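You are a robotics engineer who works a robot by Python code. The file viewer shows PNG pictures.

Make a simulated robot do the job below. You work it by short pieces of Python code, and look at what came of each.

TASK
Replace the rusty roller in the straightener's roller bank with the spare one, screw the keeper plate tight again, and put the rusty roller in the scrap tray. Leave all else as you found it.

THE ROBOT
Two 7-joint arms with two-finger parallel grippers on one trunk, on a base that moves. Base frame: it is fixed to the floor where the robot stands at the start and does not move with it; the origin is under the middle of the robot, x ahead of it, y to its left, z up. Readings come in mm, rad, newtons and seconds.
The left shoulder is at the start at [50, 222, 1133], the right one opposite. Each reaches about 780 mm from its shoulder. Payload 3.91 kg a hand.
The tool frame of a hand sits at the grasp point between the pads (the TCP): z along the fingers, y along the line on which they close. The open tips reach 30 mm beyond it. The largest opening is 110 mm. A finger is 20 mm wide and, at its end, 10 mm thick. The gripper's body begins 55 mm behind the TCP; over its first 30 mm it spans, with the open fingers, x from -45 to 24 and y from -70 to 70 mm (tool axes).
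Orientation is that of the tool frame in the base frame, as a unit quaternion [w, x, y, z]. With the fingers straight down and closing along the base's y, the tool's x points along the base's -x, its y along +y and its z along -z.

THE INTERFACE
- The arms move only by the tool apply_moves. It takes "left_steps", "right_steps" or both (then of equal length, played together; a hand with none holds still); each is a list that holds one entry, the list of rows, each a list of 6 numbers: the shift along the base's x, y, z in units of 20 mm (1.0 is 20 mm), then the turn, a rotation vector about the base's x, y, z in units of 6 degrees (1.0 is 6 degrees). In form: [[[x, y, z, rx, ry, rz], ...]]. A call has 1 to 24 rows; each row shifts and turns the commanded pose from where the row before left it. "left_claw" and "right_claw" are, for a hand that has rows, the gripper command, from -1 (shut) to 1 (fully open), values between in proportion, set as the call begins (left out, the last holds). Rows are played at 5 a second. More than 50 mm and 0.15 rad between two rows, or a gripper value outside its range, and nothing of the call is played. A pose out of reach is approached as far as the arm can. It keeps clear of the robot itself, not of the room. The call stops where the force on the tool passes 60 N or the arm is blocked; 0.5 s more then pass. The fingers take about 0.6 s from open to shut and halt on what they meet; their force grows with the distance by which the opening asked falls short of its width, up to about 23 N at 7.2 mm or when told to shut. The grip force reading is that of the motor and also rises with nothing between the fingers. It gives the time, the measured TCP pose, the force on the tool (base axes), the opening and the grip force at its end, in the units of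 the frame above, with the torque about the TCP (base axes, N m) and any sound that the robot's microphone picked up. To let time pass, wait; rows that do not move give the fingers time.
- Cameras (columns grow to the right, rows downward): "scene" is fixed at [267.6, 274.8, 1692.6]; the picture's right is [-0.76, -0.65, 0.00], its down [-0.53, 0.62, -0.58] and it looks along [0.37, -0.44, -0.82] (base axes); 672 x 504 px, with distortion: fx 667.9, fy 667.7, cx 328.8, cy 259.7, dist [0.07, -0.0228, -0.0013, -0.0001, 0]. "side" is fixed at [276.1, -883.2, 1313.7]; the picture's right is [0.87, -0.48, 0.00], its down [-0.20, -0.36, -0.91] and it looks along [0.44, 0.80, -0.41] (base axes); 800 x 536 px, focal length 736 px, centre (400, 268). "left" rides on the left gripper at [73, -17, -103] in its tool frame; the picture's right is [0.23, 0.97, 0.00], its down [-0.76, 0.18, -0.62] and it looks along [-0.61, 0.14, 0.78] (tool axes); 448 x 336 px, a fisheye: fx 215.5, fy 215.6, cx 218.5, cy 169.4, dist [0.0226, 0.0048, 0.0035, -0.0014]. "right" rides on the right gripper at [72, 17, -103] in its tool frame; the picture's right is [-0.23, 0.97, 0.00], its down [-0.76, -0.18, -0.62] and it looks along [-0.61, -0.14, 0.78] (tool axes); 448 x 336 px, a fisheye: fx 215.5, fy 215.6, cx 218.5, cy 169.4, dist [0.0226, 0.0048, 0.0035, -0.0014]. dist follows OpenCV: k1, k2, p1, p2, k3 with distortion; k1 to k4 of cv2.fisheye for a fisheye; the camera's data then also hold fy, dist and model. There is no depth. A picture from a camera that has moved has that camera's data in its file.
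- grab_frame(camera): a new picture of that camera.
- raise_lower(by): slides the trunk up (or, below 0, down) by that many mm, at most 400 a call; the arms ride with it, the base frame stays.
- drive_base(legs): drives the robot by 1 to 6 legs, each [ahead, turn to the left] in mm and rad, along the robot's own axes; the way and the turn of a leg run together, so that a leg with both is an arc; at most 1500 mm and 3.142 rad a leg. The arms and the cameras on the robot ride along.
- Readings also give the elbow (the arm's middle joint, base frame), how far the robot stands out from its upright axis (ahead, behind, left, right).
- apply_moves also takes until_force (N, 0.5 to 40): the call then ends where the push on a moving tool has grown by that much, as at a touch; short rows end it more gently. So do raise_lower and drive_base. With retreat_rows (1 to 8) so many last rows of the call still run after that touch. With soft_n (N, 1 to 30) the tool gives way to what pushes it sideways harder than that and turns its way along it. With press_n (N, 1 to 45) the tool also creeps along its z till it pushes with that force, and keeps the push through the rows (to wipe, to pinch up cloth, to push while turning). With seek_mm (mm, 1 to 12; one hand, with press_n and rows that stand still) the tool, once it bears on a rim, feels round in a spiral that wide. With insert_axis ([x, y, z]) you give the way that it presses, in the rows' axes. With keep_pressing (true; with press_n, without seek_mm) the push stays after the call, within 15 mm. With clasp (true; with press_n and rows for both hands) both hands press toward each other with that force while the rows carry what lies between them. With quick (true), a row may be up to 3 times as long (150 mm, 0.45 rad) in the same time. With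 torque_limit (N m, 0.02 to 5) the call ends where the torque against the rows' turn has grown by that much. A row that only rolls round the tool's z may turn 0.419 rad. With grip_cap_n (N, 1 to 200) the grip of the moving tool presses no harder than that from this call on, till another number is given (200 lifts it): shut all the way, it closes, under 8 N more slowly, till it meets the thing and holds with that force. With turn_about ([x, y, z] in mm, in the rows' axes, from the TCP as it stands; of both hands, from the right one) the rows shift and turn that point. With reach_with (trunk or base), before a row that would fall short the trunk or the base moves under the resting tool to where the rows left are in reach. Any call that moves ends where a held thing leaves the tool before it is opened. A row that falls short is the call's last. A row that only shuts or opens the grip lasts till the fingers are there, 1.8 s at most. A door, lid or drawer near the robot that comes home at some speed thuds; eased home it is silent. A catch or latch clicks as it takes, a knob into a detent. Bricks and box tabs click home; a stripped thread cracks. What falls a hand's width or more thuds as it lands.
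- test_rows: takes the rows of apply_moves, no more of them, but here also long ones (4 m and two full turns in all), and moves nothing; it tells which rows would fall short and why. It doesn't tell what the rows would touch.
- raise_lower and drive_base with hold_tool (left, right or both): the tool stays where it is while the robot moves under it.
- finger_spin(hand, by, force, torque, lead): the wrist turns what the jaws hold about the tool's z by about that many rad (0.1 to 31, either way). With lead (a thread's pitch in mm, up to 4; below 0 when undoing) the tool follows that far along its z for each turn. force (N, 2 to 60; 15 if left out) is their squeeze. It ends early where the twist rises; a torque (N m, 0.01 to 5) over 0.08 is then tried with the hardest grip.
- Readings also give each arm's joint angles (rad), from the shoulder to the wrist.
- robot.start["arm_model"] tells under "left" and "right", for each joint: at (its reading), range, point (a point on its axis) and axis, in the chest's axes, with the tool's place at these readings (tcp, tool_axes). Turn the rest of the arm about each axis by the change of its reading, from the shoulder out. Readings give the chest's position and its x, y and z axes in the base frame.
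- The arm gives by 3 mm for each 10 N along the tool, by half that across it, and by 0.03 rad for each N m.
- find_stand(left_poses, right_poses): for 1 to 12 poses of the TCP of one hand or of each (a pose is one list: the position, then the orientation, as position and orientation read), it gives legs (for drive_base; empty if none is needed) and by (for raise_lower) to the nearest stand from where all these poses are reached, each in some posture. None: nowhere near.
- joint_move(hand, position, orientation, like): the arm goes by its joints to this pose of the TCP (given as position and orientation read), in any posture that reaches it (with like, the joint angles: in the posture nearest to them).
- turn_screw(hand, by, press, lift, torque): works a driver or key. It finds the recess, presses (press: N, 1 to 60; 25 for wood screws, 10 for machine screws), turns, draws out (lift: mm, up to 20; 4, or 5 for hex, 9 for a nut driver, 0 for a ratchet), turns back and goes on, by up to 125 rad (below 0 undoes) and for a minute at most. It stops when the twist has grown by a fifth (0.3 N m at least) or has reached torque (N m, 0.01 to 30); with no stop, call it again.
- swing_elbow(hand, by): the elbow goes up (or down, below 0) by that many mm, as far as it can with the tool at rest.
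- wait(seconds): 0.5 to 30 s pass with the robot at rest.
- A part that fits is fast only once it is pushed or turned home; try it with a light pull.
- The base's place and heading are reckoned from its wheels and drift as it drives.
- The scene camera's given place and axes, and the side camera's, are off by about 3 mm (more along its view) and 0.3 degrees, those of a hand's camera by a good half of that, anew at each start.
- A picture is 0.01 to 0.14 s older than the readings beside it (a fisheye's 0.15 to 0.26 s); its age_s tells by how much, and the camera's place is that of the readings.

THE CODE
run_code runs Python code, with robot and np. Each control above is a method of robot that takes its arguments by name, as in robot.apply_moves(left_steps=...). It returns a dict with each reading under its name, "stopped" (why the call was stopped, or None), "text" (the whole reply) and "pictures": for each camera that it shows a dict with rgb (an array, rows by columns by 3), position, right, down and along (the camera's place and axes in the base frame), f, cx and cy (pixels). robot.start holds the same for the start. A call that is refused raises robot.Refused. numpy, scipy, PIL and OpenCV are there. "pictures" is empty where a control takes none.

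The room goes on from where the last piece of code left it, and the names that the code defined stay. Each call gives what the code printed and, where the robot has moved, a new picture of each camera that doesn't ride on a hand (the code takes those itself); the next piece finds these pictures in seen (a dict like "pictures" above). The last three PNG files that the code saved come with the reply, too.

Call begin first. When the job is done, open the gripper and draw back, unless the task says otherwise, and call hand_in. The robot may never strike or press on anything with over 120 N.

Request:
begin()

```text
The code runs in /workdir/runs/start0.
time_s: 0.0
left_position: [306.1, 150.6, 1116.0]
left_orientation: [-0.001, -0.001, 1.0, -0.001]
left_ft_force: [-1.2, 0.7, 0.0]
left_ft_torque: [0.02, 0.0, 0.0]
left_width: 109.9
left_grasp_force: 0.0
left_joint angles: [1.826, 0.766, -1.183, 2.133, -1.089, 1.927, -1.648]
left_elbow: [266.4, 414.5, 1193.9]
right_position: [370.2, -161.7, 1089.8]
right_orientation: [0.0, 0.001, 1.0, 0.0]
right_ft_force: [0.1, -0.7, 0.6]
right_ft_torque: [-0.01, 0.01, -0.02]
right_width: 110.1
right_grasp_force: 0.1
right_joint angles: [1.618, 0.724, -1.105, 1.97, -1.328, 2.011, -1.833]
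right_elbow: [283.3, -404.1, 1150.8]
trunk travel left (down, up): [-375.0, 107.0]
robot x, y, heading: [0.8, 2.2, 0.0]
stands out: [415.0, 293.0, 483.0, 475.0]
chest position: [0.3, 0.6, 1133.5]
chest axes: [[1.0, 0.0, 0.0], [0.0, 1.0, 0.0], [0.0, 0.0, 1.0]]
at 0 s; pictures: scene, side
```

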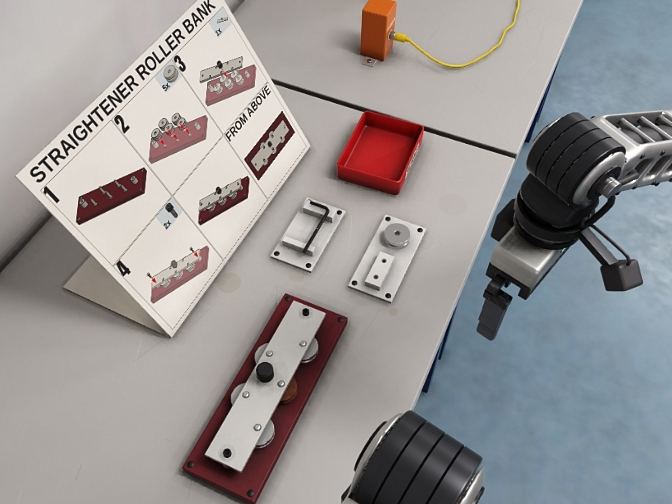

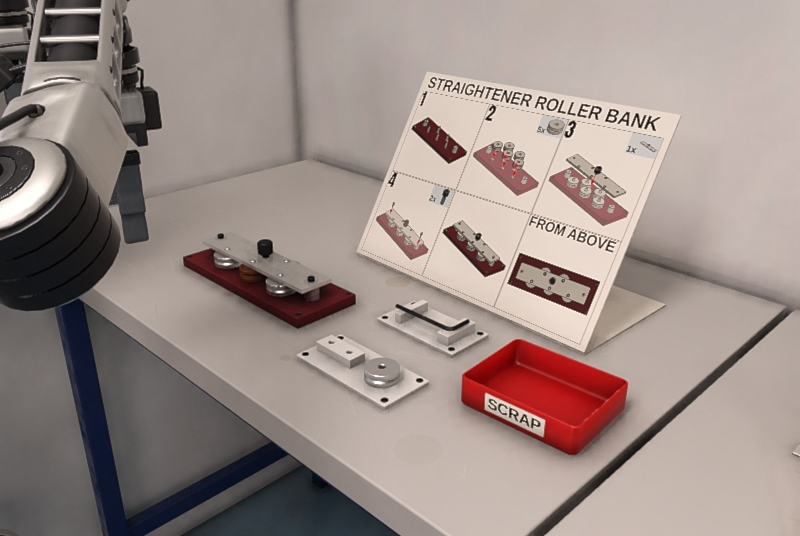

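```python
import cv2, numpy as np
from PIL import Image
print(robot.start.keys())
print(robot.start['text'] if 'text' in robot.start else '')
print(robot.start['arm_model'])
for k,p in robot.start['pictures'].items():
    print(k,{a:(b if a!='rgb' else b.shape) for a,b in p.items()})
def save(p,name,box=None,s=1):
    im=p['rgb'] if isinstance(p,dict) else p
    if box: im=im[box[1]:box[3],box[0]:box[2]]
    im=cv2.resize(im,None,fx=s,fy=s,interpolation=cv2.INTER_CUBIC)
    Image.fromarray(im).save(name)
P=robot.start['pictures']
save(P['scene'],'a.png',(160,170,460,504),3.5)
save(P['side'],'b.png',(170,210,500,420),4)
save(P['side'],'c.png',(350,60,690,360),4)
```

```text
dict_keys(['stopped', 'text', 'time_s', 'left_position', 'left_orientation', 'left_ft_force', 'left_ft_torque', 'left_width', 'left_grasp_force', 'left_joint angles', 'left_elbow', 'right_position', 'right_orientation', 'right_ft_force', 'right_ft_torque', 'right_width', 'right_grasp_force', 'right_joint angles', 'right_elbow', 'trunk travel left (down, up)', 'robot x, y, heading', 'stands out', 'chest position', 'chest axes', 'pictures', 'arm_model'])
time_s: 0.0
left_position: [306.1, 150.6, 1116.0]
left_orientation: [-0.001, -0.001, 1.0, -0.001]
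left_ft_force: [-1.2, 0.7, 0.0]
left_ft_torque: [0.02, 0.0, 0.0]
left_width: 109.9
left_grasp_force: 0.0
left_joint angles: [1.826, 0.766, -1.183, 2.133, -1.089, 1.927, -1.648]
left_elbow: [266.4, 414.5, 1193.9]
right_position: [370.2, -161.7, 1089.8]
right_orientation: [0.0, 0.001, 1.0, 0.0]
right_ft_force: [0.1, -0.7, 0.6]
right_ft_torque: [-0.01, 0.01, -0.02]
right_width: 110.1
right_grasp_force: 0.1
right_joint angles: [1.618, 0.724, -1.105, 1.97, -1.328, 2.011, -1.833]
right_elbow: [283.3, -404.1, 1150.8]
trunk travel left (down, up): [-375.0, 107.0]
robot x, y, heading: [0.8, 2.2, 0.0]
stands out: [415.0, 293.0, 483.0, 475.0]
chest position: [0.3, 0.6, 1133.5]
chest axes: [[1.0, 0.0, 0.0], [0.0, 1.0, 0.0], [0.0, 0.0, 1.0]]
{'left': {'at': [1.82527, 0.7669, -1.18298, 2.13314, -1.08839, 1.92667, -1.64777], 'range': [[-1.15192, 2.96706], [-0.40143, 2.56563], [-2.56563, 2.56563], [0.03491, 2.51327], [-2.86234, 2.86234], [-2.00713, 2.00713], [-3.00197, 3.00197]], 'point': [[50.0, 157.8, 0.0], [50.0, 222.2, 0.0], [112.2, 284.2, 16.2], [267.9, 415.4, 64.5], [292.1, 334.0, 105.4], [306.6, 151.1, 174.0], [306.6, 151.0, 119.0]], 'axis': [[0.0, -1.0, 0.0], [-0.2517, 0.0, 0.9678], [-0.6968, -0.6939, -0.1813], [0.4871, -0.2723, -0.8298], [-0.0739, 0.9339, -0.3499], [0.9969, 0.0789, 0.0001], [-0.0002, 0.0015, 1.0]], 'slides': [False, False, False, False, False, False, False], 'tcp': [306.6, 150.8, -16.0], 'tool_axes': [[-1.0, -0.002, -0.0002], [-0.002, 1.0, -0.0015], [0.0002, -0.0015, -1.0]]}, 'right': {'at': [1.61722, 0.72501, -1.10479, 1.97048, -1.3282, 2.00992, -1.83329], 'range': [[-1.15192, 2.96706], [-0.40143, 2.56563], [-2.56563, 2.56563], [0.03491, 2.51327], [-2.86234, 2.86234], [-2.00713, 2.00713], [-3.00197, 3.00197]], 'point': [[50.0, -157.8, 0.0], [50.0, -222.2, 0.0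], [116.8, -281.4, 3.1], [283.9, -406.2, 19.9], [323.8, -332.7, 63.4], [369.8, -161.5, 146.7], [369.8, -161.5, 91.7]], 'axis': [[0.0, -1.0, 0.0], [0.0464, 0.0, -0.9989], [0.7477, -0.6631, 0.0347], [-0.339, -0.3363, 0.8786], [0.2349, 0.8741, 0.4252], [-0.9657, 0.2595, 0.0], [0.0, 0.0, -1.0]], 'slides': [False, False, False, False, False, False, False], 'tcp': [369.8, -161.5, -43.3], 'tool_axes': [[-1.0, 0.0, 0.0], [0.0, 1.0, 0.0], [0.0, 0.0, -1.0]]}}
scene {'position': array([ 267.6,  274.8, 1692.6]), 'right': array([-0.7607, -0.6491,  0.    ]), 'down': array([-0.5305,  0.6218, -0.5761]), 'along': array([ 0.3739, -0.4382, -0.8174]), 'f': 667.9, 'cx': 328.8, 'cy': 259.7, 'fy': 667.7, 'dist': array([ 0.07  , -0.0228, -0.0013, -0.0001,  0.    ]), 'model': 'radial', 'age_s': 0.122, 'rgb': (504, 672, 3)}
right {'position': array([ 296.7, -146.1, 1193.4]), 'right': array([ 2.279e-01,  9.736e-01, -2.000e-04]), 'down': array([ 0.7619, -0.1782,  0.6226]), 'along': array([ 0.6062, -0.1421, -0.7825]), 'f': 215.5, 'cx': 218.5, 'cy': 169.4, 'fy': 215.6, 'dist': array([ 0.0226,  0.0048,  0.0035, -0.0014]), 'model': 'fisheye', 'age_s': 0.241, 'rgb': (336, 448, 3)}
left {'position': array([ 235.4,  133.6, 1219.9]), 'right': array([-0.2297,  0.9733, -0.0034]), 'down': array([0.7599, 0.1815, 0.6242]), 'along': array([ 0.6081,  0.1409, -0.7812]), 'f': 215.5, 'cx': 218.5, 'cy': 169.4, 'fy': 215.6, 'dist': array([ 0.0226,  0.0048,  0.0035, -0.0014]), 'model': 'fisheye', 'age_s': 0.208, 'rgb': (336, 448, 3)}
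side {'position': array([ 276.1, -883.2, 1313.7]), 'right': array([ 0.8747, -0.4847,  0.    ]), 'down': array([-0.1986, -0.3584, -0.9122]), 'along': array([ 0.4422,  0.7979, -0.4097]), 'f': 736.3, 'cx': 400.0, 'cy': 268.0, 'age_s': 0.099, 'rgb': (536, 800, 3)}
at 0 s; pictures: a.png, b.png, c.png
```

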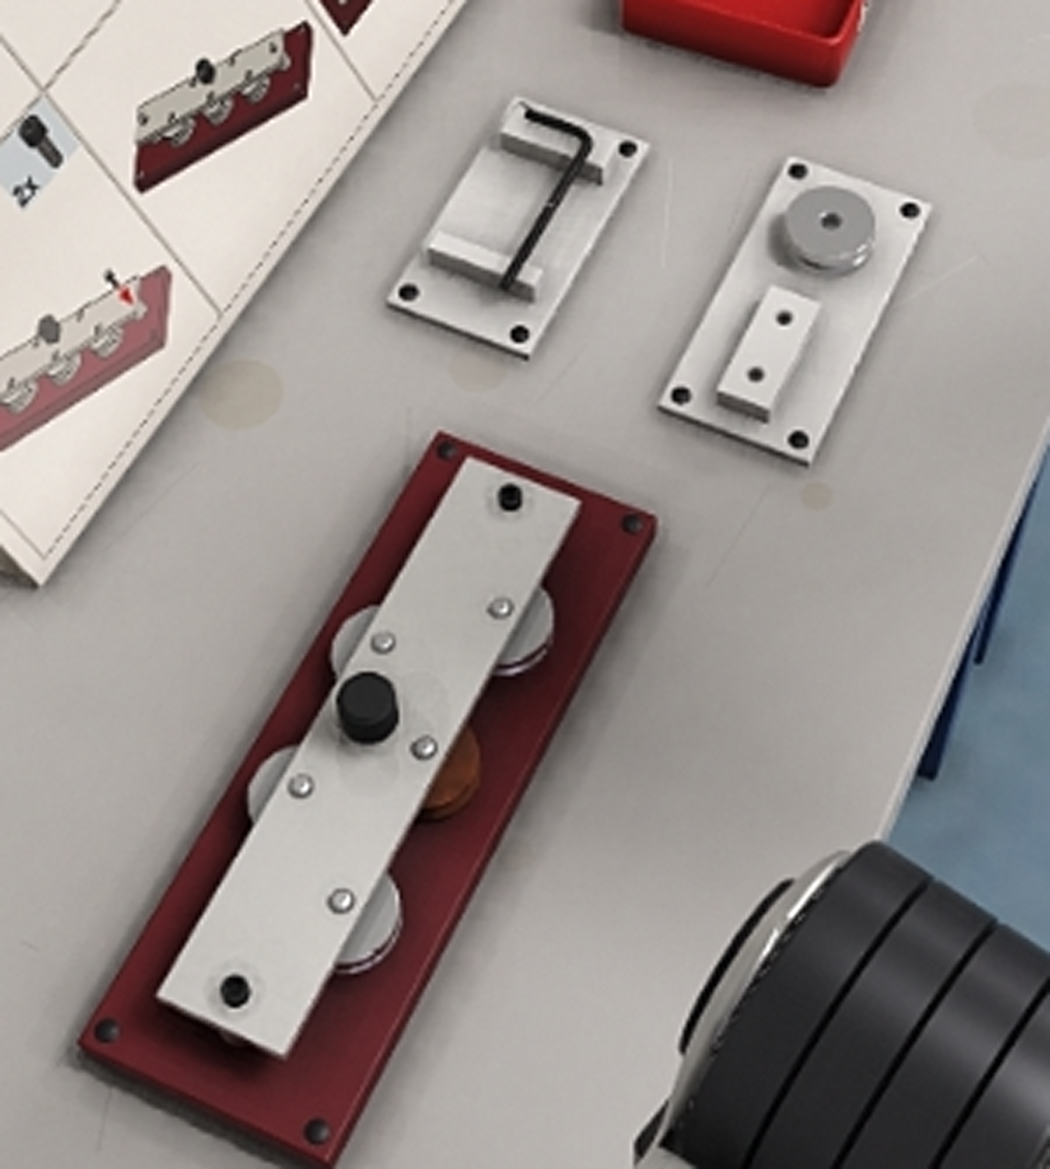

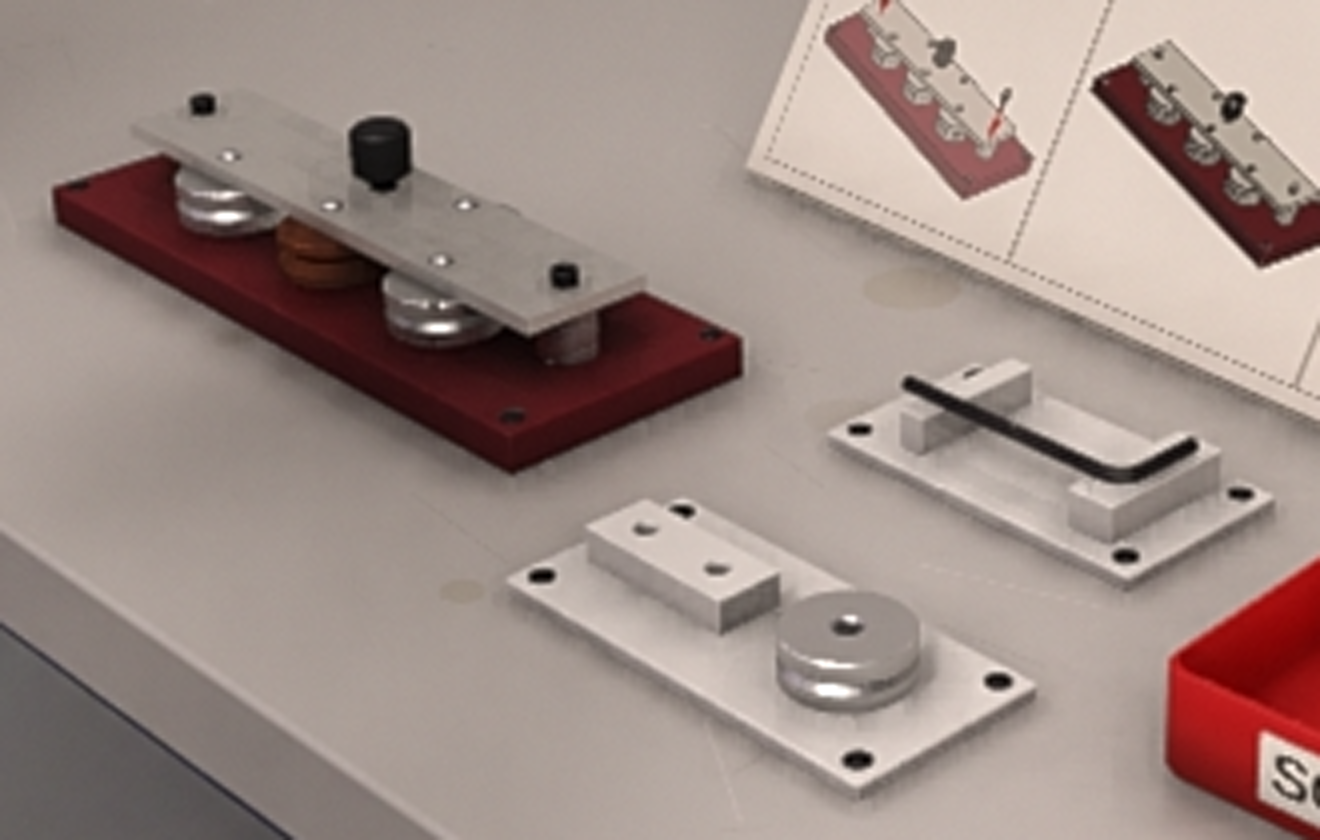

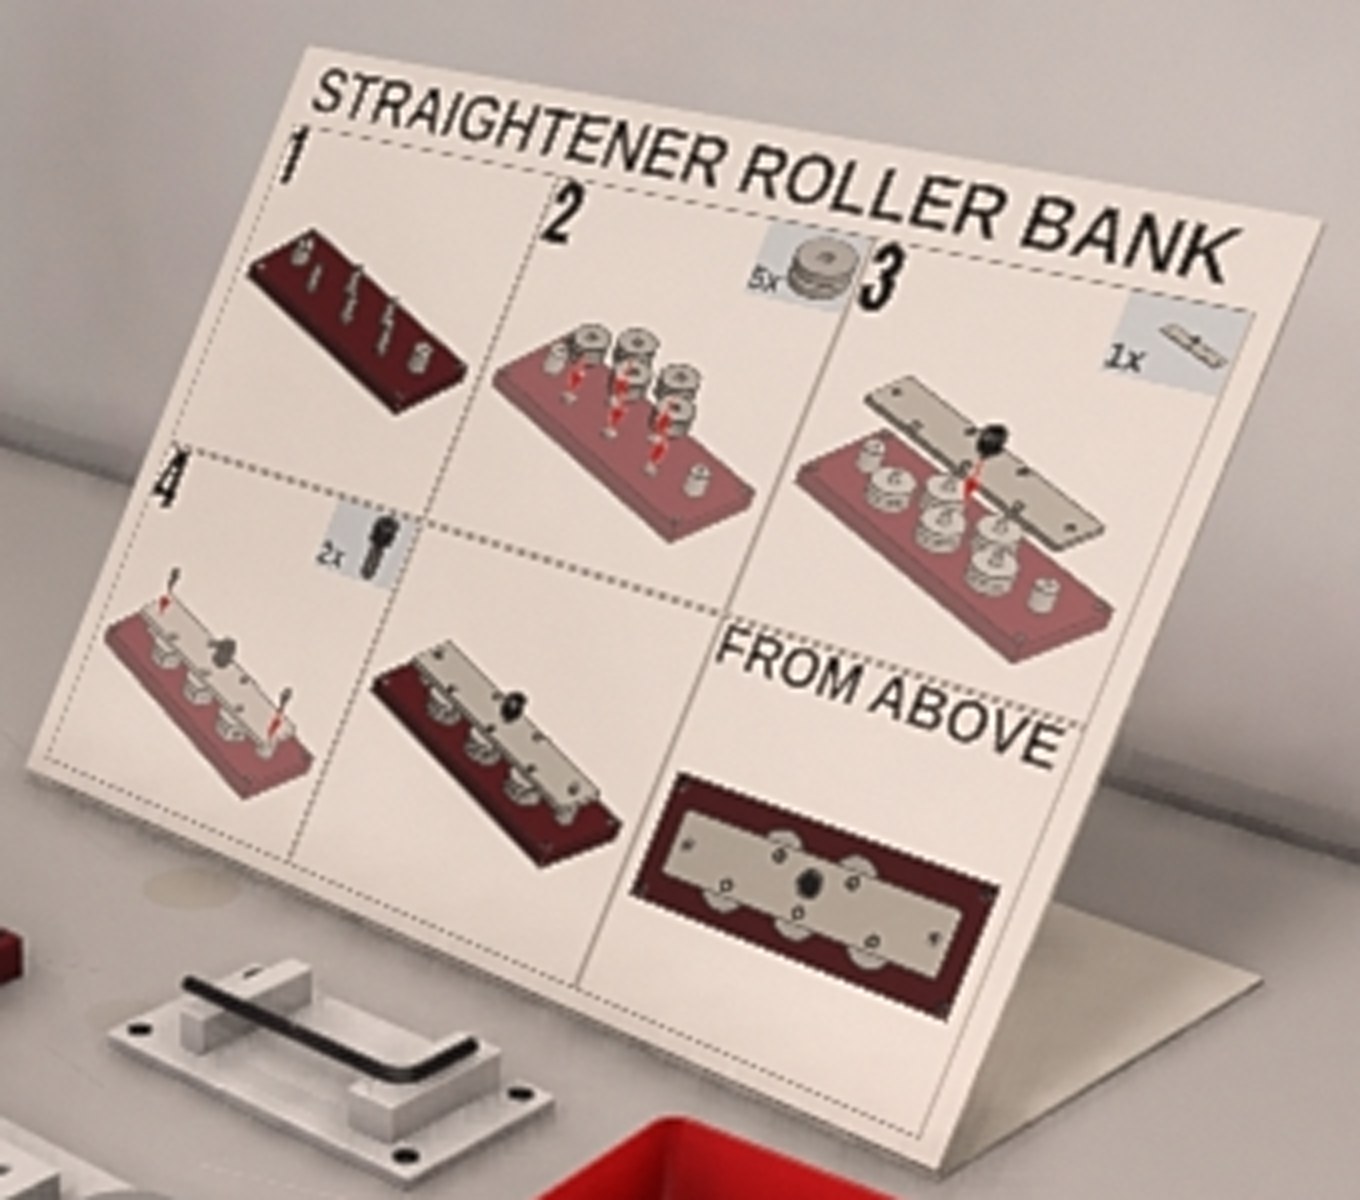

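```python
from scipy.spatial.transform import Rotation as Rot
np.set_printoptions(precision=2,suppress=True,linewidth=150)
def Kmat(p): return np.array([[p['f'],0,p['cx']],[0,p.get('fy',p['f']),p['cy']],[0,0,1.]])
def camR(p):
    R=np.array([p['right'],p['down'],p['along']],float).T
    u,s,vt=np.linalg.svd(R); return u@vt
def ray(p,uv):
    uv=np.array(uv,float).reshape(1,1,2); K=Kmat(p)
    if p.get('model')=='fisheye': n=cv2.fisheye.undistortPoints(uv,K,np.array(p['dist'],float))[0,0]
    elif 'dist' in p: n=cv2.undistortPoints(uv,K,np.array(p['dist'],float))[0,0]
    else: n=(uv[0,0]-[p['cx'],p['cy']])/p['f']
    d=camR(p)@np.array([n[0],n[1],1.]); return np.array(p['position'],float),d/np.linalg.norm(d)
def proj(p,X):
    X=np.atleast_2d(np.array(X,float)); c=(X-p['position'])@camR(p); K=Kmat(p)
    if p.get('model')=='fisheye':
        r=np.hypot(c[:,0],c[:,1]); th=np.arctan2(r,c[:,2]); k=p['dist']
        td=th*(1+k[0]*th**2+k[1]*th**4+k[2]*th**6+k[3]*th**8); s=td/np.maximum(r,1e-9)
        return np.c_[K[0,0]*c[:,0]*s+K[0,2],K[1,1]*c[:,1]*s+K[1,2]]
    d=np.array(p['dist'],float) if 'dist' in p else np.zeros(5)
    return cv2.projectPoints(c.reshape(-1,1,3),np.zeros(3),np.zeros(3),K,d)[0].reshape(-1,2)
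def onz(p,uv,z):
    o,d=ray(p,uv); return o+d*(z-o[2])/d[2]
def tri(obs):
    A=np.zeros((3,3));b=np.zeros(3);rs=[ray(p,uv) for p,uv in obs]
    for o,d in rs:
        M=np.eye(3)-np.outer(d,d);A+=M;b+=M@o
    X=np.linalg.solve(A,b)
    return X,np.array([np.linalg.norm(np.cross(X-o,d)) for o,d in rs])
sc=lambda u,v:(160+(u+.5)/3.5-.5,170+(v+.5)/3.5-.5)
sd=lambda u,v:(170+(u+.5)/4-.5,210+(v+.5)/4-.5)
F={'screwR':((510,494),(565,268)),'screwL':((235,989),(203,98)),'knob':((367,698),(380,128)),
'spare':((830,220),(848,626)),'h1':((784,317),(717,569)),'h2':((755,374),(645,528)),
'keytip':((506,286),(906,382)),'keyshort':((527,114),(1193,443)),'keybend':((587,135),(1122,476)),
'pinR':((500,607),(441,260)),'pinM':((424,747),(330,205)),'pinL':((341,900),(231,156)),'pinB':((383,641),(465,204)),
'baseNR':((657,516),(513,440)),'baseFR':((440,432),(742,340)),'holdscrew':((910,210),(857,760)),'holdscrew2':((798,440),(541,576)),
'plateNR':((581,500),(530,321)),'plateFR':((467,458),(645,277))}
for k,(a,b) in F.items(): print(k,*tri([(P['scene'],sc(*a)),(P['side'],sd(*b))]))
save(P['left'],'a.png',None,2.5);save(P['right'],'b.png',None,2.5)
```

```text
screwR [597.07 -60.85 907.62] [1.3 1.3]
screwL [537.84 145.67 907.77] [0.76 0.76]
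knob [572.16  43.63 924.96] [1.11 1.11]
spare [ 593.65 -265.9   882.9 ] [1.5 1.5]
h1 [ 578.46 -214.28  878.77] [1.23 1.23]
h2 [ 569.76 -183.17  879.04] [1.29 1.29]
keytip [ 676.95 -147.02  884.24] [1.56 1.56]
keyshort [ 734.14 -225.27  883.7 ] [2. 2.]
keybend [ 704.36 -232.68  884.31] [1.17 1.17]
pinR [568.44 -23.25 902.14] [0.67 0.67]
pinM [550.8   37.82 902.72] [0.4 0.4]
pinL [533.91  98.81 902.24] [0.6 0.6]
pinB [592.13  16.13 902.53] [0.58 0.58]
baseNR [ 558.88 -105.64  874.8 ] [1.38 1.38]
baseFR [652.21 -78.04 875.55] [1.28 1.28]
holdscrew [ 576.22 -303.79  867.38] [1.55 1.55]
holdscrew2 [ 539.75 -175.2   867.41] [1.02 1.02]
plateNR [576.78 -79.64 901.11] [1.3 1.3]
plateFR [623.78 -65.2  900.3 ] [0.93 0.93]
at 0 s; pictures: a.png, b.png
```

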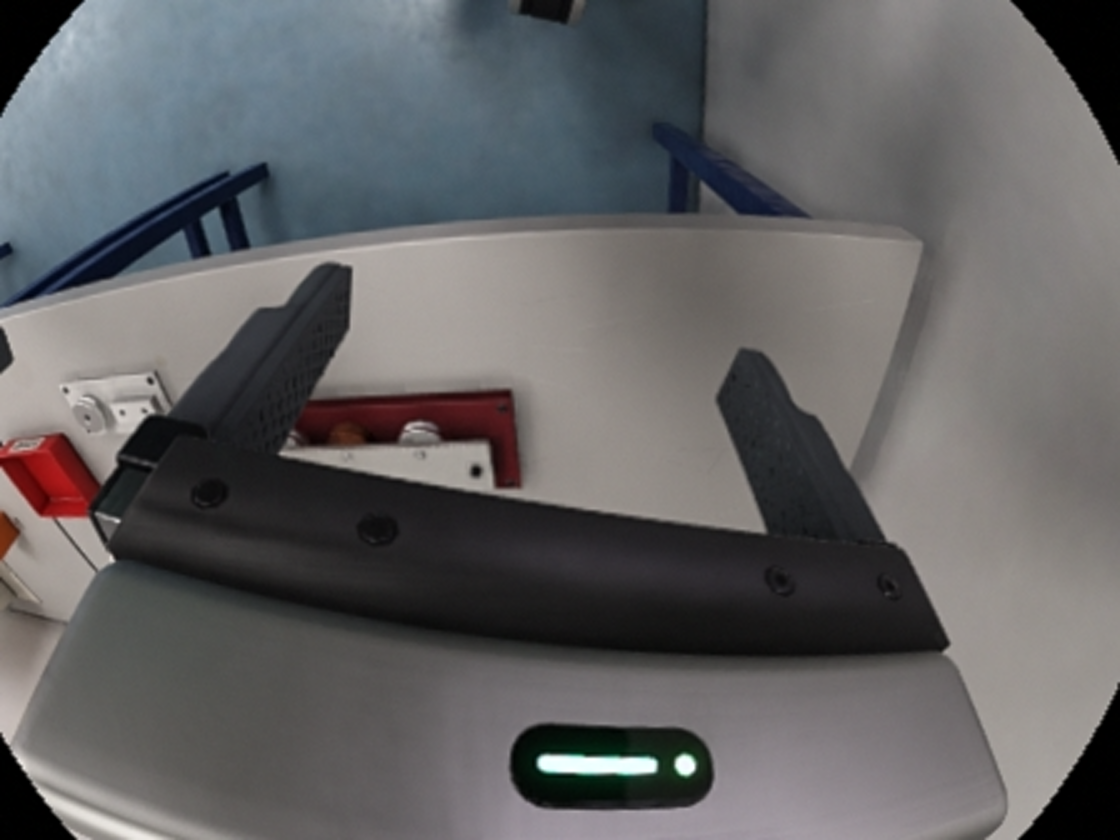

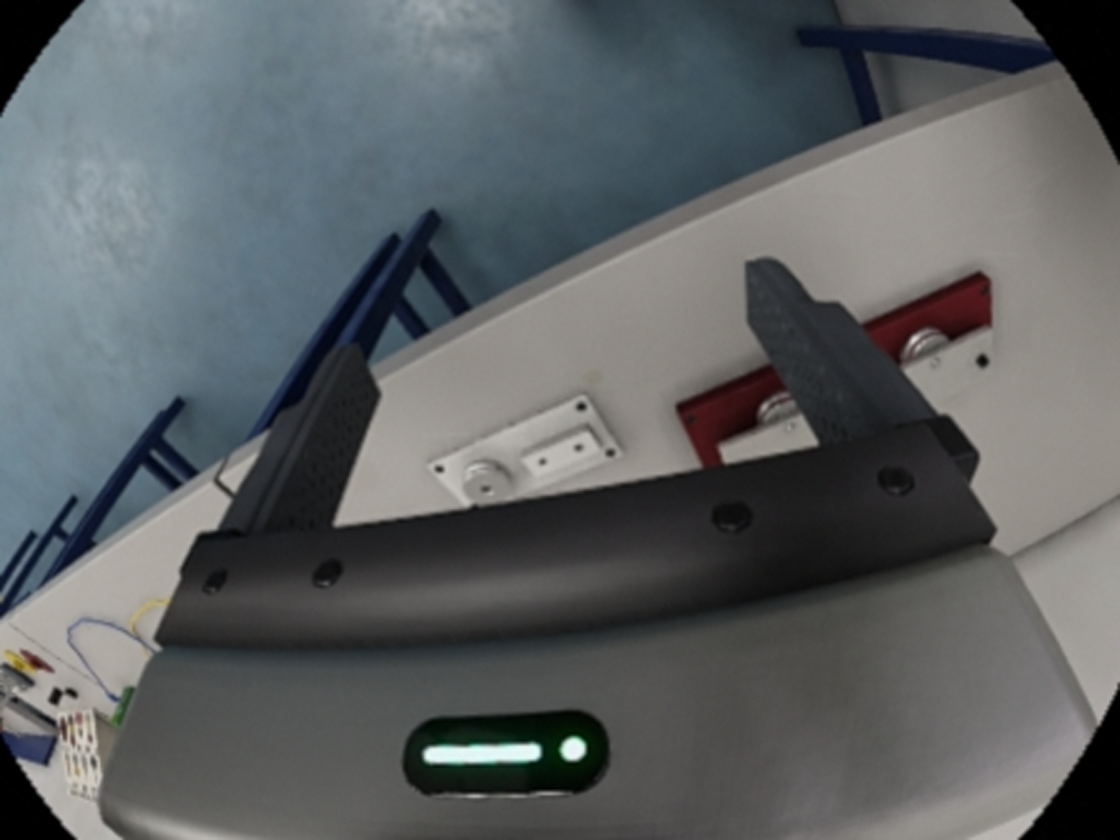

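```python
ang=np.arctan2(597.07-537.84,145.67+60.85); print(np.degrees(ang))
n0=np.array([np.cos(ang),np.sin(ang),0]); t0=np.array([-np.sin(ang),np.cos(ang),0])
nt=lambda X:np.array([X@n0,X@t0,X[2]])
S=P['scene'];D=P['side']
for nm,p,uv,z in [('edge',S,(515,157),860),('edge',S,(413,408),860),('edge',D,(530,535),860),('edge',D,(75,292),860),('corner',D,(302,160),860),
 ('card',S,(172,337),860),('card',S,(310,148),860),('card',D,(357,253),860),('card',D,(585,352),860),
 ('tray',D,(576,454),860),('tray',D,(462,402),860),('tray',S,(398,195),860),('tray',S,(338,178),860),
 ('wheel',P['left'],(220,8),60),('leg',P['left'],(262,51),20),('leg',P['right'],(173,85),20),('leg',P['right'],(320,15),20),('leg',P['left'],(106,66),20)]:
    X=onz(p,uv,z);print(nm,X,nt(X))
for nm,a,b in [('cardtopL',(16,176),(427,72)),('trayrim',(398,183),(463,375)),('trayrim',(424,126),(578,428)),('trayrim',(365,110),(628,381)),('trayrim',(337,164),(517,339))]:
    X,e=tri([(S,a),(D,b)]);print(nm,X,nt(X),e)
for k,(a,b) in F.items(): print(k,nt(tri([(P['scene'],sc(*a)),(P['side'],sd(*b))])[0]))
```

```text
16.00290778866925
edge [ 546.44 -538.75  860.  ] [ 376.73 -668.52  860.  ]
edge [409.43 -61.9  860.  ] [ 376.5  -172.38  860.  ]
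edge [ 597.51 -526.4   860.  ] [ 429.23 -670.73  860.  ]
edge [327.32 149.37 860.  ] [355.81  53.34 860.  ]
corner [859.63 621.3  860.  ] [997.6  360.24 860.  ]
card [729.7   72.46 860.  ] [ 721.4  -131.51  860.  ]
card [ 826.09 -329.79  860.  ] [ 703.15 -544.75  860.  ]
card [734.43  83.61 860.  ] [ 729.02 -122.1   860.  ]
card [ 840.61 -322.27  860.  ] [ 719.19 -541.53  860.  ]
tray [ 702.1  -463.99  860.  ] [ 546.98 -639.57  860.  ]
tray [ 654.1 -338.   860. ] [ 535.57 -505.22  860.  ]
tray [ 646.42 -343.37  860.  ] [ 526.71 -508.27  860.  ]
tray [ 744.96 -308.26  860.  ] [ 631.1  -501.69  860.  ]
wheel [162.25 119.81  60.  ] [188.99  70.44  60.  ]
leg [326.56 390.11  20.  ] [421.45 284.97  20.  ]
leg [ 563.48 -469.04   20.  ] [ 412.33 -606.21   20.  ]
leg [326.5  389.27  20.  ] [421.16 284.17  20.  ]
leg [ 571.12 -465.23   20.  ] [ 420.73 -604.65   20.  ]
cardtopL [ 872.64  109.76 1123.28] [ 869.08 -135.07 1123.28] [1.64 1.64]
trayrim [ 649.55 -339.88  894.1 ] [ 530.68 -505.78  894.1 ] [3.26 3.26]
trayrim [ 692.34 -469.52  895.42] [ 536.07 -642.19  895.42] [2.74 2.74]
trayrim [ 791.36 -434.14  896.42] [ 641.01 -635.48  896.42] [1.85 1.85]
trayrim [ 747.02 -306.68  895.05] [ 633.53 -500.74  895.05] [1.26 1.26]
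screwR [ 557.16 -223.09  907.62]
screwL [557.16  -8.25 907.77]
knob [ 562.01 -115.8   924.96]
spare [ 497.34 -419.26  882.9 ]
h1 [ 496.97 -365.45  878.77]
h2 [ 497.18 -333.15  879.04]
keytip [ 610.18 -327.95  884.24]
keyshort [ 643.58 -418.93  883.7 ]
keybend [ 612.92 -417.84  884.31]
pinR [ 540.01 -179.06  902.14]
pinM [ 539.88 -115.5   902.72]
pinL [540.46 -52.21 902.24]
pinB [ 573.63 -147.74  902.53]
baseNR [ 508.1  -255.63  874.8 ]
baseFR [ 605.42 -254.82  875.55]
holdscrew [ 470.14 -450.87  867.38]
holdscrew2 [ 470.54 -317.21  867.41]
plateNR [ 532.47 -235.57  901.11]
plateFR [ 581.63 -234.64  900.3 ]
at 0 s; pictures: none, as the robot has not moved
```

```python
ST=dict(robot.start)
def upd(r):
    for k,v in r.items():
        if k not in('pictures',): ST[k]=v
    return r
def pos(h): return np.array(ST[h+'_position'],float)
def ori(h):
    q=ST[h+'_orientation']; return Rot.from_quat([q[1],q[2],q[3],q[0]]).as_matrix()
def quat(R):
    q=Rot.from_matrix(R).as_quat(); return [float(q[3]),float(q[0]),float(q[1]),float(q[2])]
def Rz(d): return Rot.from_euler('z',d,degrees=True).as_matrix()
def Rax(a,d): return Rot.from_rotvec(np.array(a,float)/np.linalg.norm(a)*np.radians(d)).as_matrix()
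RD=np.diag([-1.,1,-1])
def down(yaw): return Rz(yaw)@RD
def show(h,r=None):
    R=ori(h); s=f"{h}: p={pos(h)} z={np.round(R[:,2],3).tolist()} yaw={np.degrees(np.arctan2(-R[0,1],R[1,1])):.2f} F={ST[h+'_ft_force']} T={ST[h+'_ft_torque']} w={ST[h+'_width']} g={ST[h+'_grasp_force']} q={ST[h+'_joint angles']}"
    if r is not None and r.get('stopped'): s+=' STOPPED: '+str(r['stopped'])
    print(s)
def extra(r):
    ls=[l for l in r['text'].split('\n') if not any(l.startswith(x) for x in('left_','right_','trunk travel','robot x','stands out','chest ','time_s'))]
    if ls: print('   >>',' | '.join(ls))
def mkrows(p0,R0,p1,R1,step=30,astep=7,nmin=1):
    d=np.array(p1,float)-p0; w=Rot.from_matrix(R1@R0.T).as_rotvec()
    n=int(max(nmin,np.ceil(np.linalg.norm(d)/step),np.ceil(np.degrees(np.linalg.norm(w))/astep)))
    return [list(map(float,np.r_[d/n/20,np.degrees(w)/n/6]))]*n
def play(h,rows,claw=None,quiet=False,**kw):
    for i in range(0,len(rows),24):
        a={h+'_steps':[rows[i:i+24]]}
        if claw is not None: a[h+'_claw']=float(claw)
        r=upd(robot.apply_moves(**a,**kw))
        if not quiet: extra(r)
        if r.get('stopped'): break
    if not quiet or r.get('stopped'): show(h,r)
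    return r
def go(h,p=None,R=None,step=30,astep=7,claw=None,nmin=1,quiet=False,**kw):
    p=pos(h) if p is None else np.array(p,float); R=ori(h) if R is None else R
    return play(h,mkrows(pos(h),ori(h),p,R,step,astep,nmin),claw,quiet,**kw)
def rel(h,d,step=30,claw=None,quiet=False,**kw):
    return play(h,mkrows(np.zeros(3),np.eye(3),d,np.eye(3),step),claw,quiet,**kw)
def W(mm): return mm/55.-1
def grip(h,mm,n=4,**kw): return play(h,[[0.]*6]*n,W(mm),**kw)
def test(h,p,R):
    r=robot.test_rows(**{h+'_steps':[mkrows(pos(h),ori(h),p,R,1e4,1e4,12)]}); print(r['text'][:900]); return r
def pic(c):
    r=robot.grab_frame(camera=c); p=r['pictures'][c]
    if c in('left','right'): p['tcp']=pos(c);p['R']=ori(c)
    return p
test('left',pos('left'),down(150));test('left',pos('left'),down(-150))
```

```text
every row is in reach
left hand would fall short: row 7, 8, 9, 10, 11, 12 (row 7: joint 6, 7 at its end (1 is at the shoulder); short by 2.0 mm and 0.105 rad; another posture of the arm reaches the last pose; with reach_with the robot looks for a place from which the rows are in reach)
at 0 s; pictures: scene, side
```

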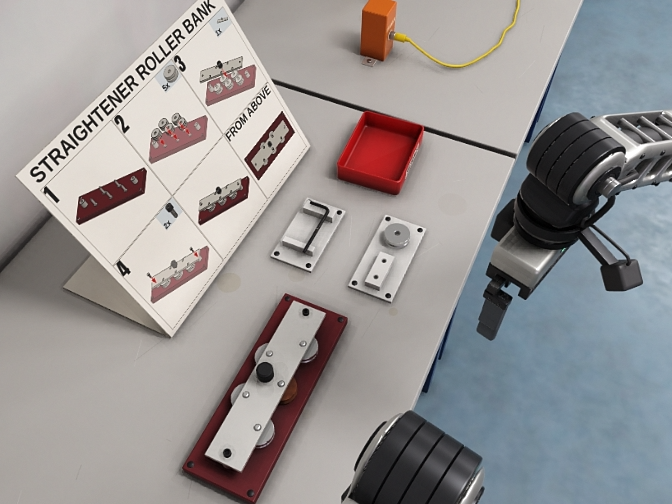

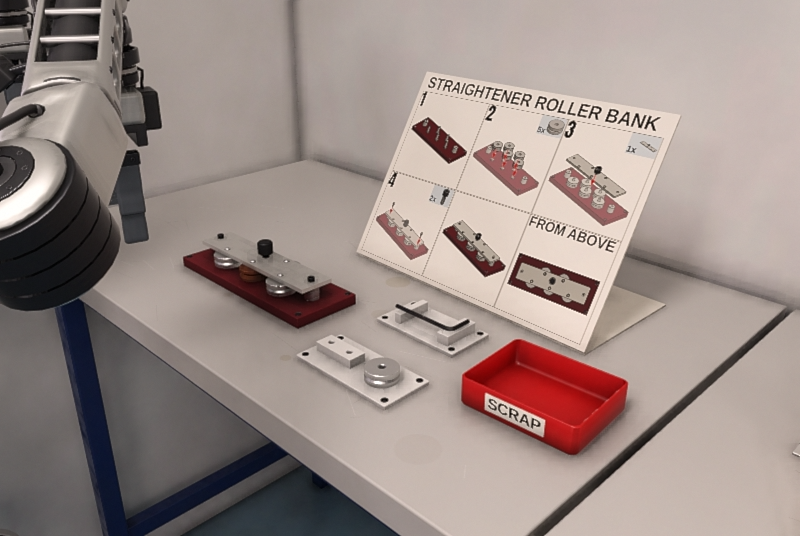

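```python
go('left',[340,150,1100],down(160))
p=pic('left');save(p,'a.png',None,2.5);pb=p
go('left',[340,150,1100],down(0))
```

```text
>> left joints allow a turn about the tool's z of: [4.014, -2.443]
left: p=[ 340.6  152.  1100.7] z=[-0.006, -0.001, -1.0] yaw=160.08 F=[-0.4, -0.2, -0.4] T=[-0.01, 0.0, 0.0] w=109.9 g=0.2 q=[2.21, 0.78, -1.737, 2.044, -1.033, 1.628, 0.892]
   >> left joints allow a turn about the tool's z of: [1.222, -5.236]
left: p=[ 341.8  148.5 1100.6] z=[-0.004, 0.0, -1.0] yaw=-0.00 F=[0.0, -0.5, 0.5] T=[-0.02, 0.01, 0.0] w=109.9 g=0.1 q=[1.909, 0.771, -1.389, 2.046, -1.15, 1.819, -1.791]
at 10 s; pictures: scene, side, a.png
```

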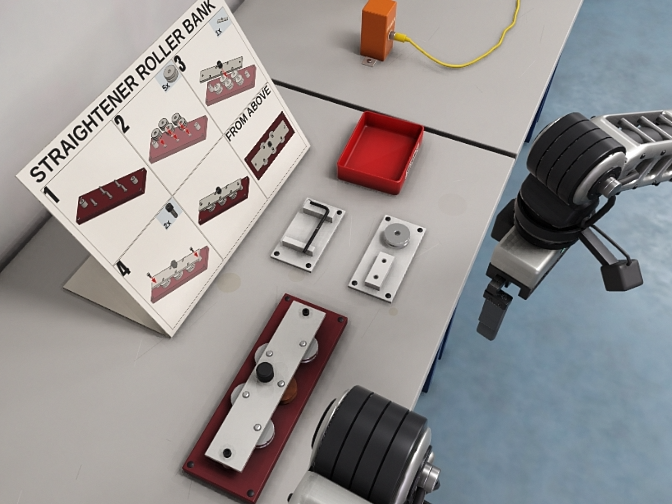

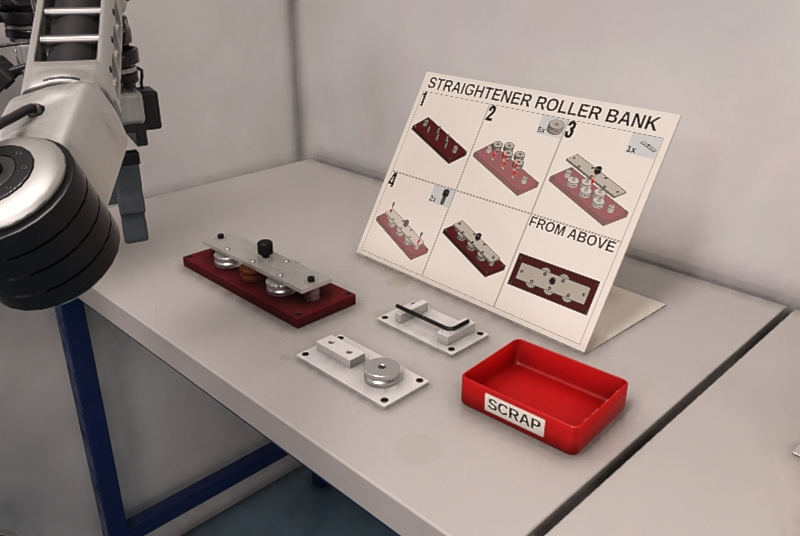

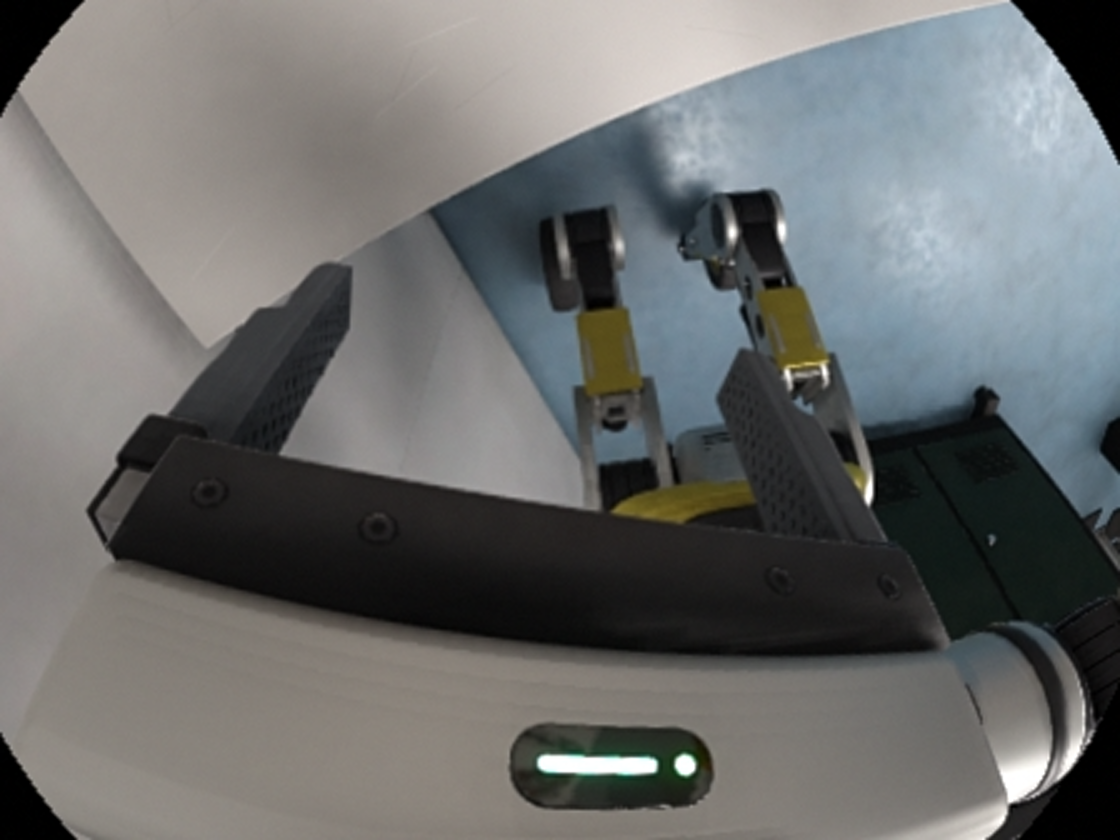

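```python
print(tri([(P['left'],(219,7)),(pb,(235,84))]))
for z in (700,800,860,900): print(z,onz(pb,(290,194),z))
print(onz(pb,(395,165),0),onz(pb,(350,175),0))
print({k:ST[k] for k in ('robot x, y, heading','stands out','chest position','chest axes')})
def B(n,t,z): return n*n0+t*t0+np.array([0,0,z])
Ls=[list(B(557,-8,1000))+quat(down(16)),list(B(557,-223,1000))+quat(down(16)),list(B(557,-223,1080))+quat(down(16))]
Rs=[list(B(557,-8,930))+quat(down(16)),list(B(557,-8,1030))+quat(down(16)),list(B(611,-360,905))+quat(down(106)),list(B(580,-570,950))+quat(down(16)),list(B(611,-360,1030))+quat(down(106))]
r=robot.find_stand(left_poses=[list(map(float,x)) for x in Ls],right_poses=[list(map(float,x)) for x in Rs]);print(r['text'])
```

```text
(array([183.66, 113.9 , 429.57]), array([6.33, 6.33]))
700 [-125.58  -42.91  700.  ]
800 [-17.87  -6.03 800.  ]
860 [ 46.76  16.1  860.  ]
900 [ 89.85  30.85 900.  ]
[ -689.55 -1320.95     0.  ] [-741.09 -827.92    0.  ]
{'robot x, y, heading': [0.8, 2.2, 0.0], 'stands out': [415.0, 293.0, 479.0, 475.0], 'chest position': [0.3, 0.6, 1134.0], 'chest axes': [[1.0, 0.0, 0.0], [0.0, 1.0, 0.0], [0.0, 0.0, 1.0]]}
legs: [[0.0, -0.464], [167.7, 0.0], [0.0, 0.726]]
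by: 0.0
at 10 s; pictures: scene, side
```

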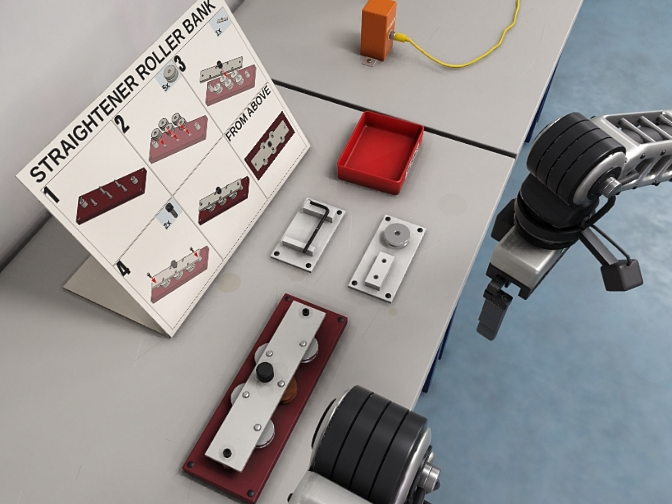

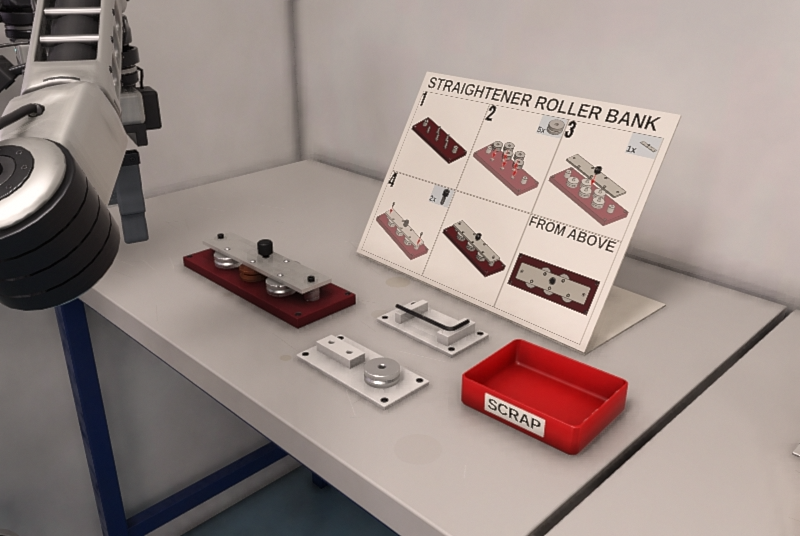

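```python
r=upd(robot.drive_base(legs=[[0,-0.553],[223,0],[0,0.553+0.279]]));print(r['text'])
r=upd(robot.raise_lower(by=40));print(r['text'])
```

```text
time_s: 15.6
left_position: [472.2, 120.6, 1100.0]
left_orientation: [-0.002, -0.145, 0.989, 0.0]
left_ft_force: [-0.3, -0.3, 0.4]
left_ft_torque: [0.03, 0.0, 0.01]
left_width: 109.9
left_grasp_force: 0.1
left_joint angles: [1.908, 0.768, -1.388, 2.044, -1.148, 1.82, -1.789]
left_elbow: [318.6, 353.5, 1212.4]
right_position: [588.0, -166.0, 1090.0]
right_orientation: [0.001, -0.145, 0.989, -0.001]
right_ft_force: [-0.4, -0.1, 0.2]
right_ft_torque: [-0.02, 0.01, 0.02]
right_width: 110.1
right_grasp_force: 0.1
right_joint angles: [1.616, 0.724, -1.105, 1.972, -1.33, 2.009, -1.833]
right_elbow: [579.7, -425.7, 1151.8]
trunk travel left (down, up): [-375.0, 107.0]
robot x, y, heading: [184.7, -117.5, 0.298]
stands out: [415.0, 293.0, 478.0, 475.0]
chest position: [188.2, -119.5, 1133.8]
chest axes: [[0.9579, 0.2872, 0.0], [-0.2872, 0.9579, 0.0001], [0.0, -0.0001, 1.0]]
time_s: 16.7
left_position: [472.7, 120.9, 1140.4]
left_orientation: [-0.003, -0.145, 0.989, -0.001]
left_ft_force: [0.4, 0.0, -0.2]
left_ft_torque: [0.0, -0.02, -0.04]
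left_width: 109.9
left_grasp_force: 0.1
left_joint angles: [1.909, 0.768, -1.386, 2.044, -1.147, 1.82, -1.789]
left_elbow: [321.3, 354.7, 1249.9]
right_position: [587.7, -167.8, 1128.9]
right_orientation: [0.001, -0.145, 0.989, -0.001]
right_ft_force: [0.1, 0.0, -1.1]
right_ft_torque: [0.01, -0.02, 0.0]
right_width: 110.1
right_grasp_force: 0.0
right_joint angles: [1.618, 0.726, -1.105, 1.97, -1.328, 2.011, -1.833]
right_elbow: [576.3, -424.4, 1193.0]
trunk travel left (down, up): [-415.0, 67.0]
robot x, y, heading: [184.7, -117.5, 0.298]
stands out: [415.0, 293.0, 478.0, 475.0]
chest position: [187.8, -119.4, 1172.6]
chest axes: [[0.9578, 0.2876, -0.0002], [-0.2876, 0.9578, 0.0], [0.0002, 0.0001, 1.0]]
at 17 s; pictures: scene, side
```

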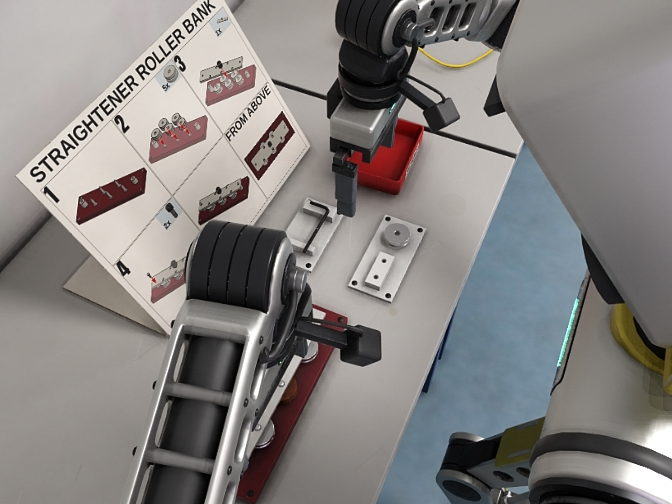

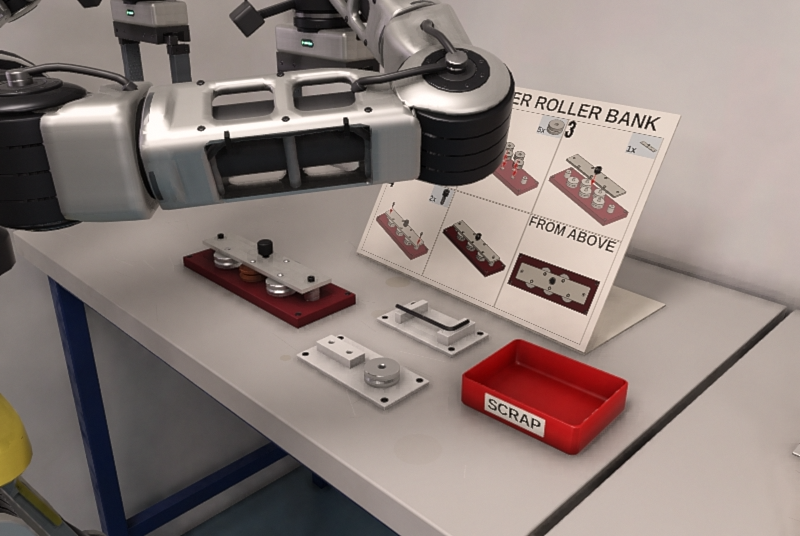

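```python
V={}
go('left',B(450,120,1120),down(16),quiet=True)
def goq(h,p,R=None,**kw):
    r=go(h,p,R,quiet=True,**kw); return r
goq('right',B(610,-373,1050),down(16));goq('right',B(610,-373,960),down(16));show('right');V['k0']=pic('right')
goq('right',B(505,-390,950),down(16));show('right');V['s0']=pic('right')
goq('right',B(555,-223,980),down(16));show('right');V['r0']=pic('right')
save(V['k0'],'a.png',None,2.5);save(V['s0'],'b.png',None,2.5);save(V['r0'],'c.png',None,2.5)
```

```text
right: p=[ 689.3 -192.8  960.9] z=[0.004, 0.003, -1.0] yaw=15.87 F=[0.0, -0.1, 0.1] T=[0.01, 0.0, 0.0] w=110.1 g=0.0 q=[1.491, 0.834, -1.539, 1.738, -1.632, 1.546, -2.22]
right: p=[ 594.8 -235.3  951.5] z=[0.002, -0.002, -1.0] yaw=15.74 F=[0.1, -0.2, -0.3] T=[-0.01, -0.01, -0.02] w=110.1 g=0.1 q=[1.511, 1.08, -1.602, 2.178, -1.644, 1.517, -2.025]
right: p=[595.2 -57.9 977.5] z=[0.0, 0.0, -1.0] yaw=16.21 F=[0.5, 0.3, 0.2] T=[0.05, 0.04, 0.03] w=110.1 g=0.0 q=[1.566, 0.457, -1.559, 1.81, -1.571, 1.58, -1.78]
at 24 s; pictures: scene, side, a.png, b.png, c.png
```

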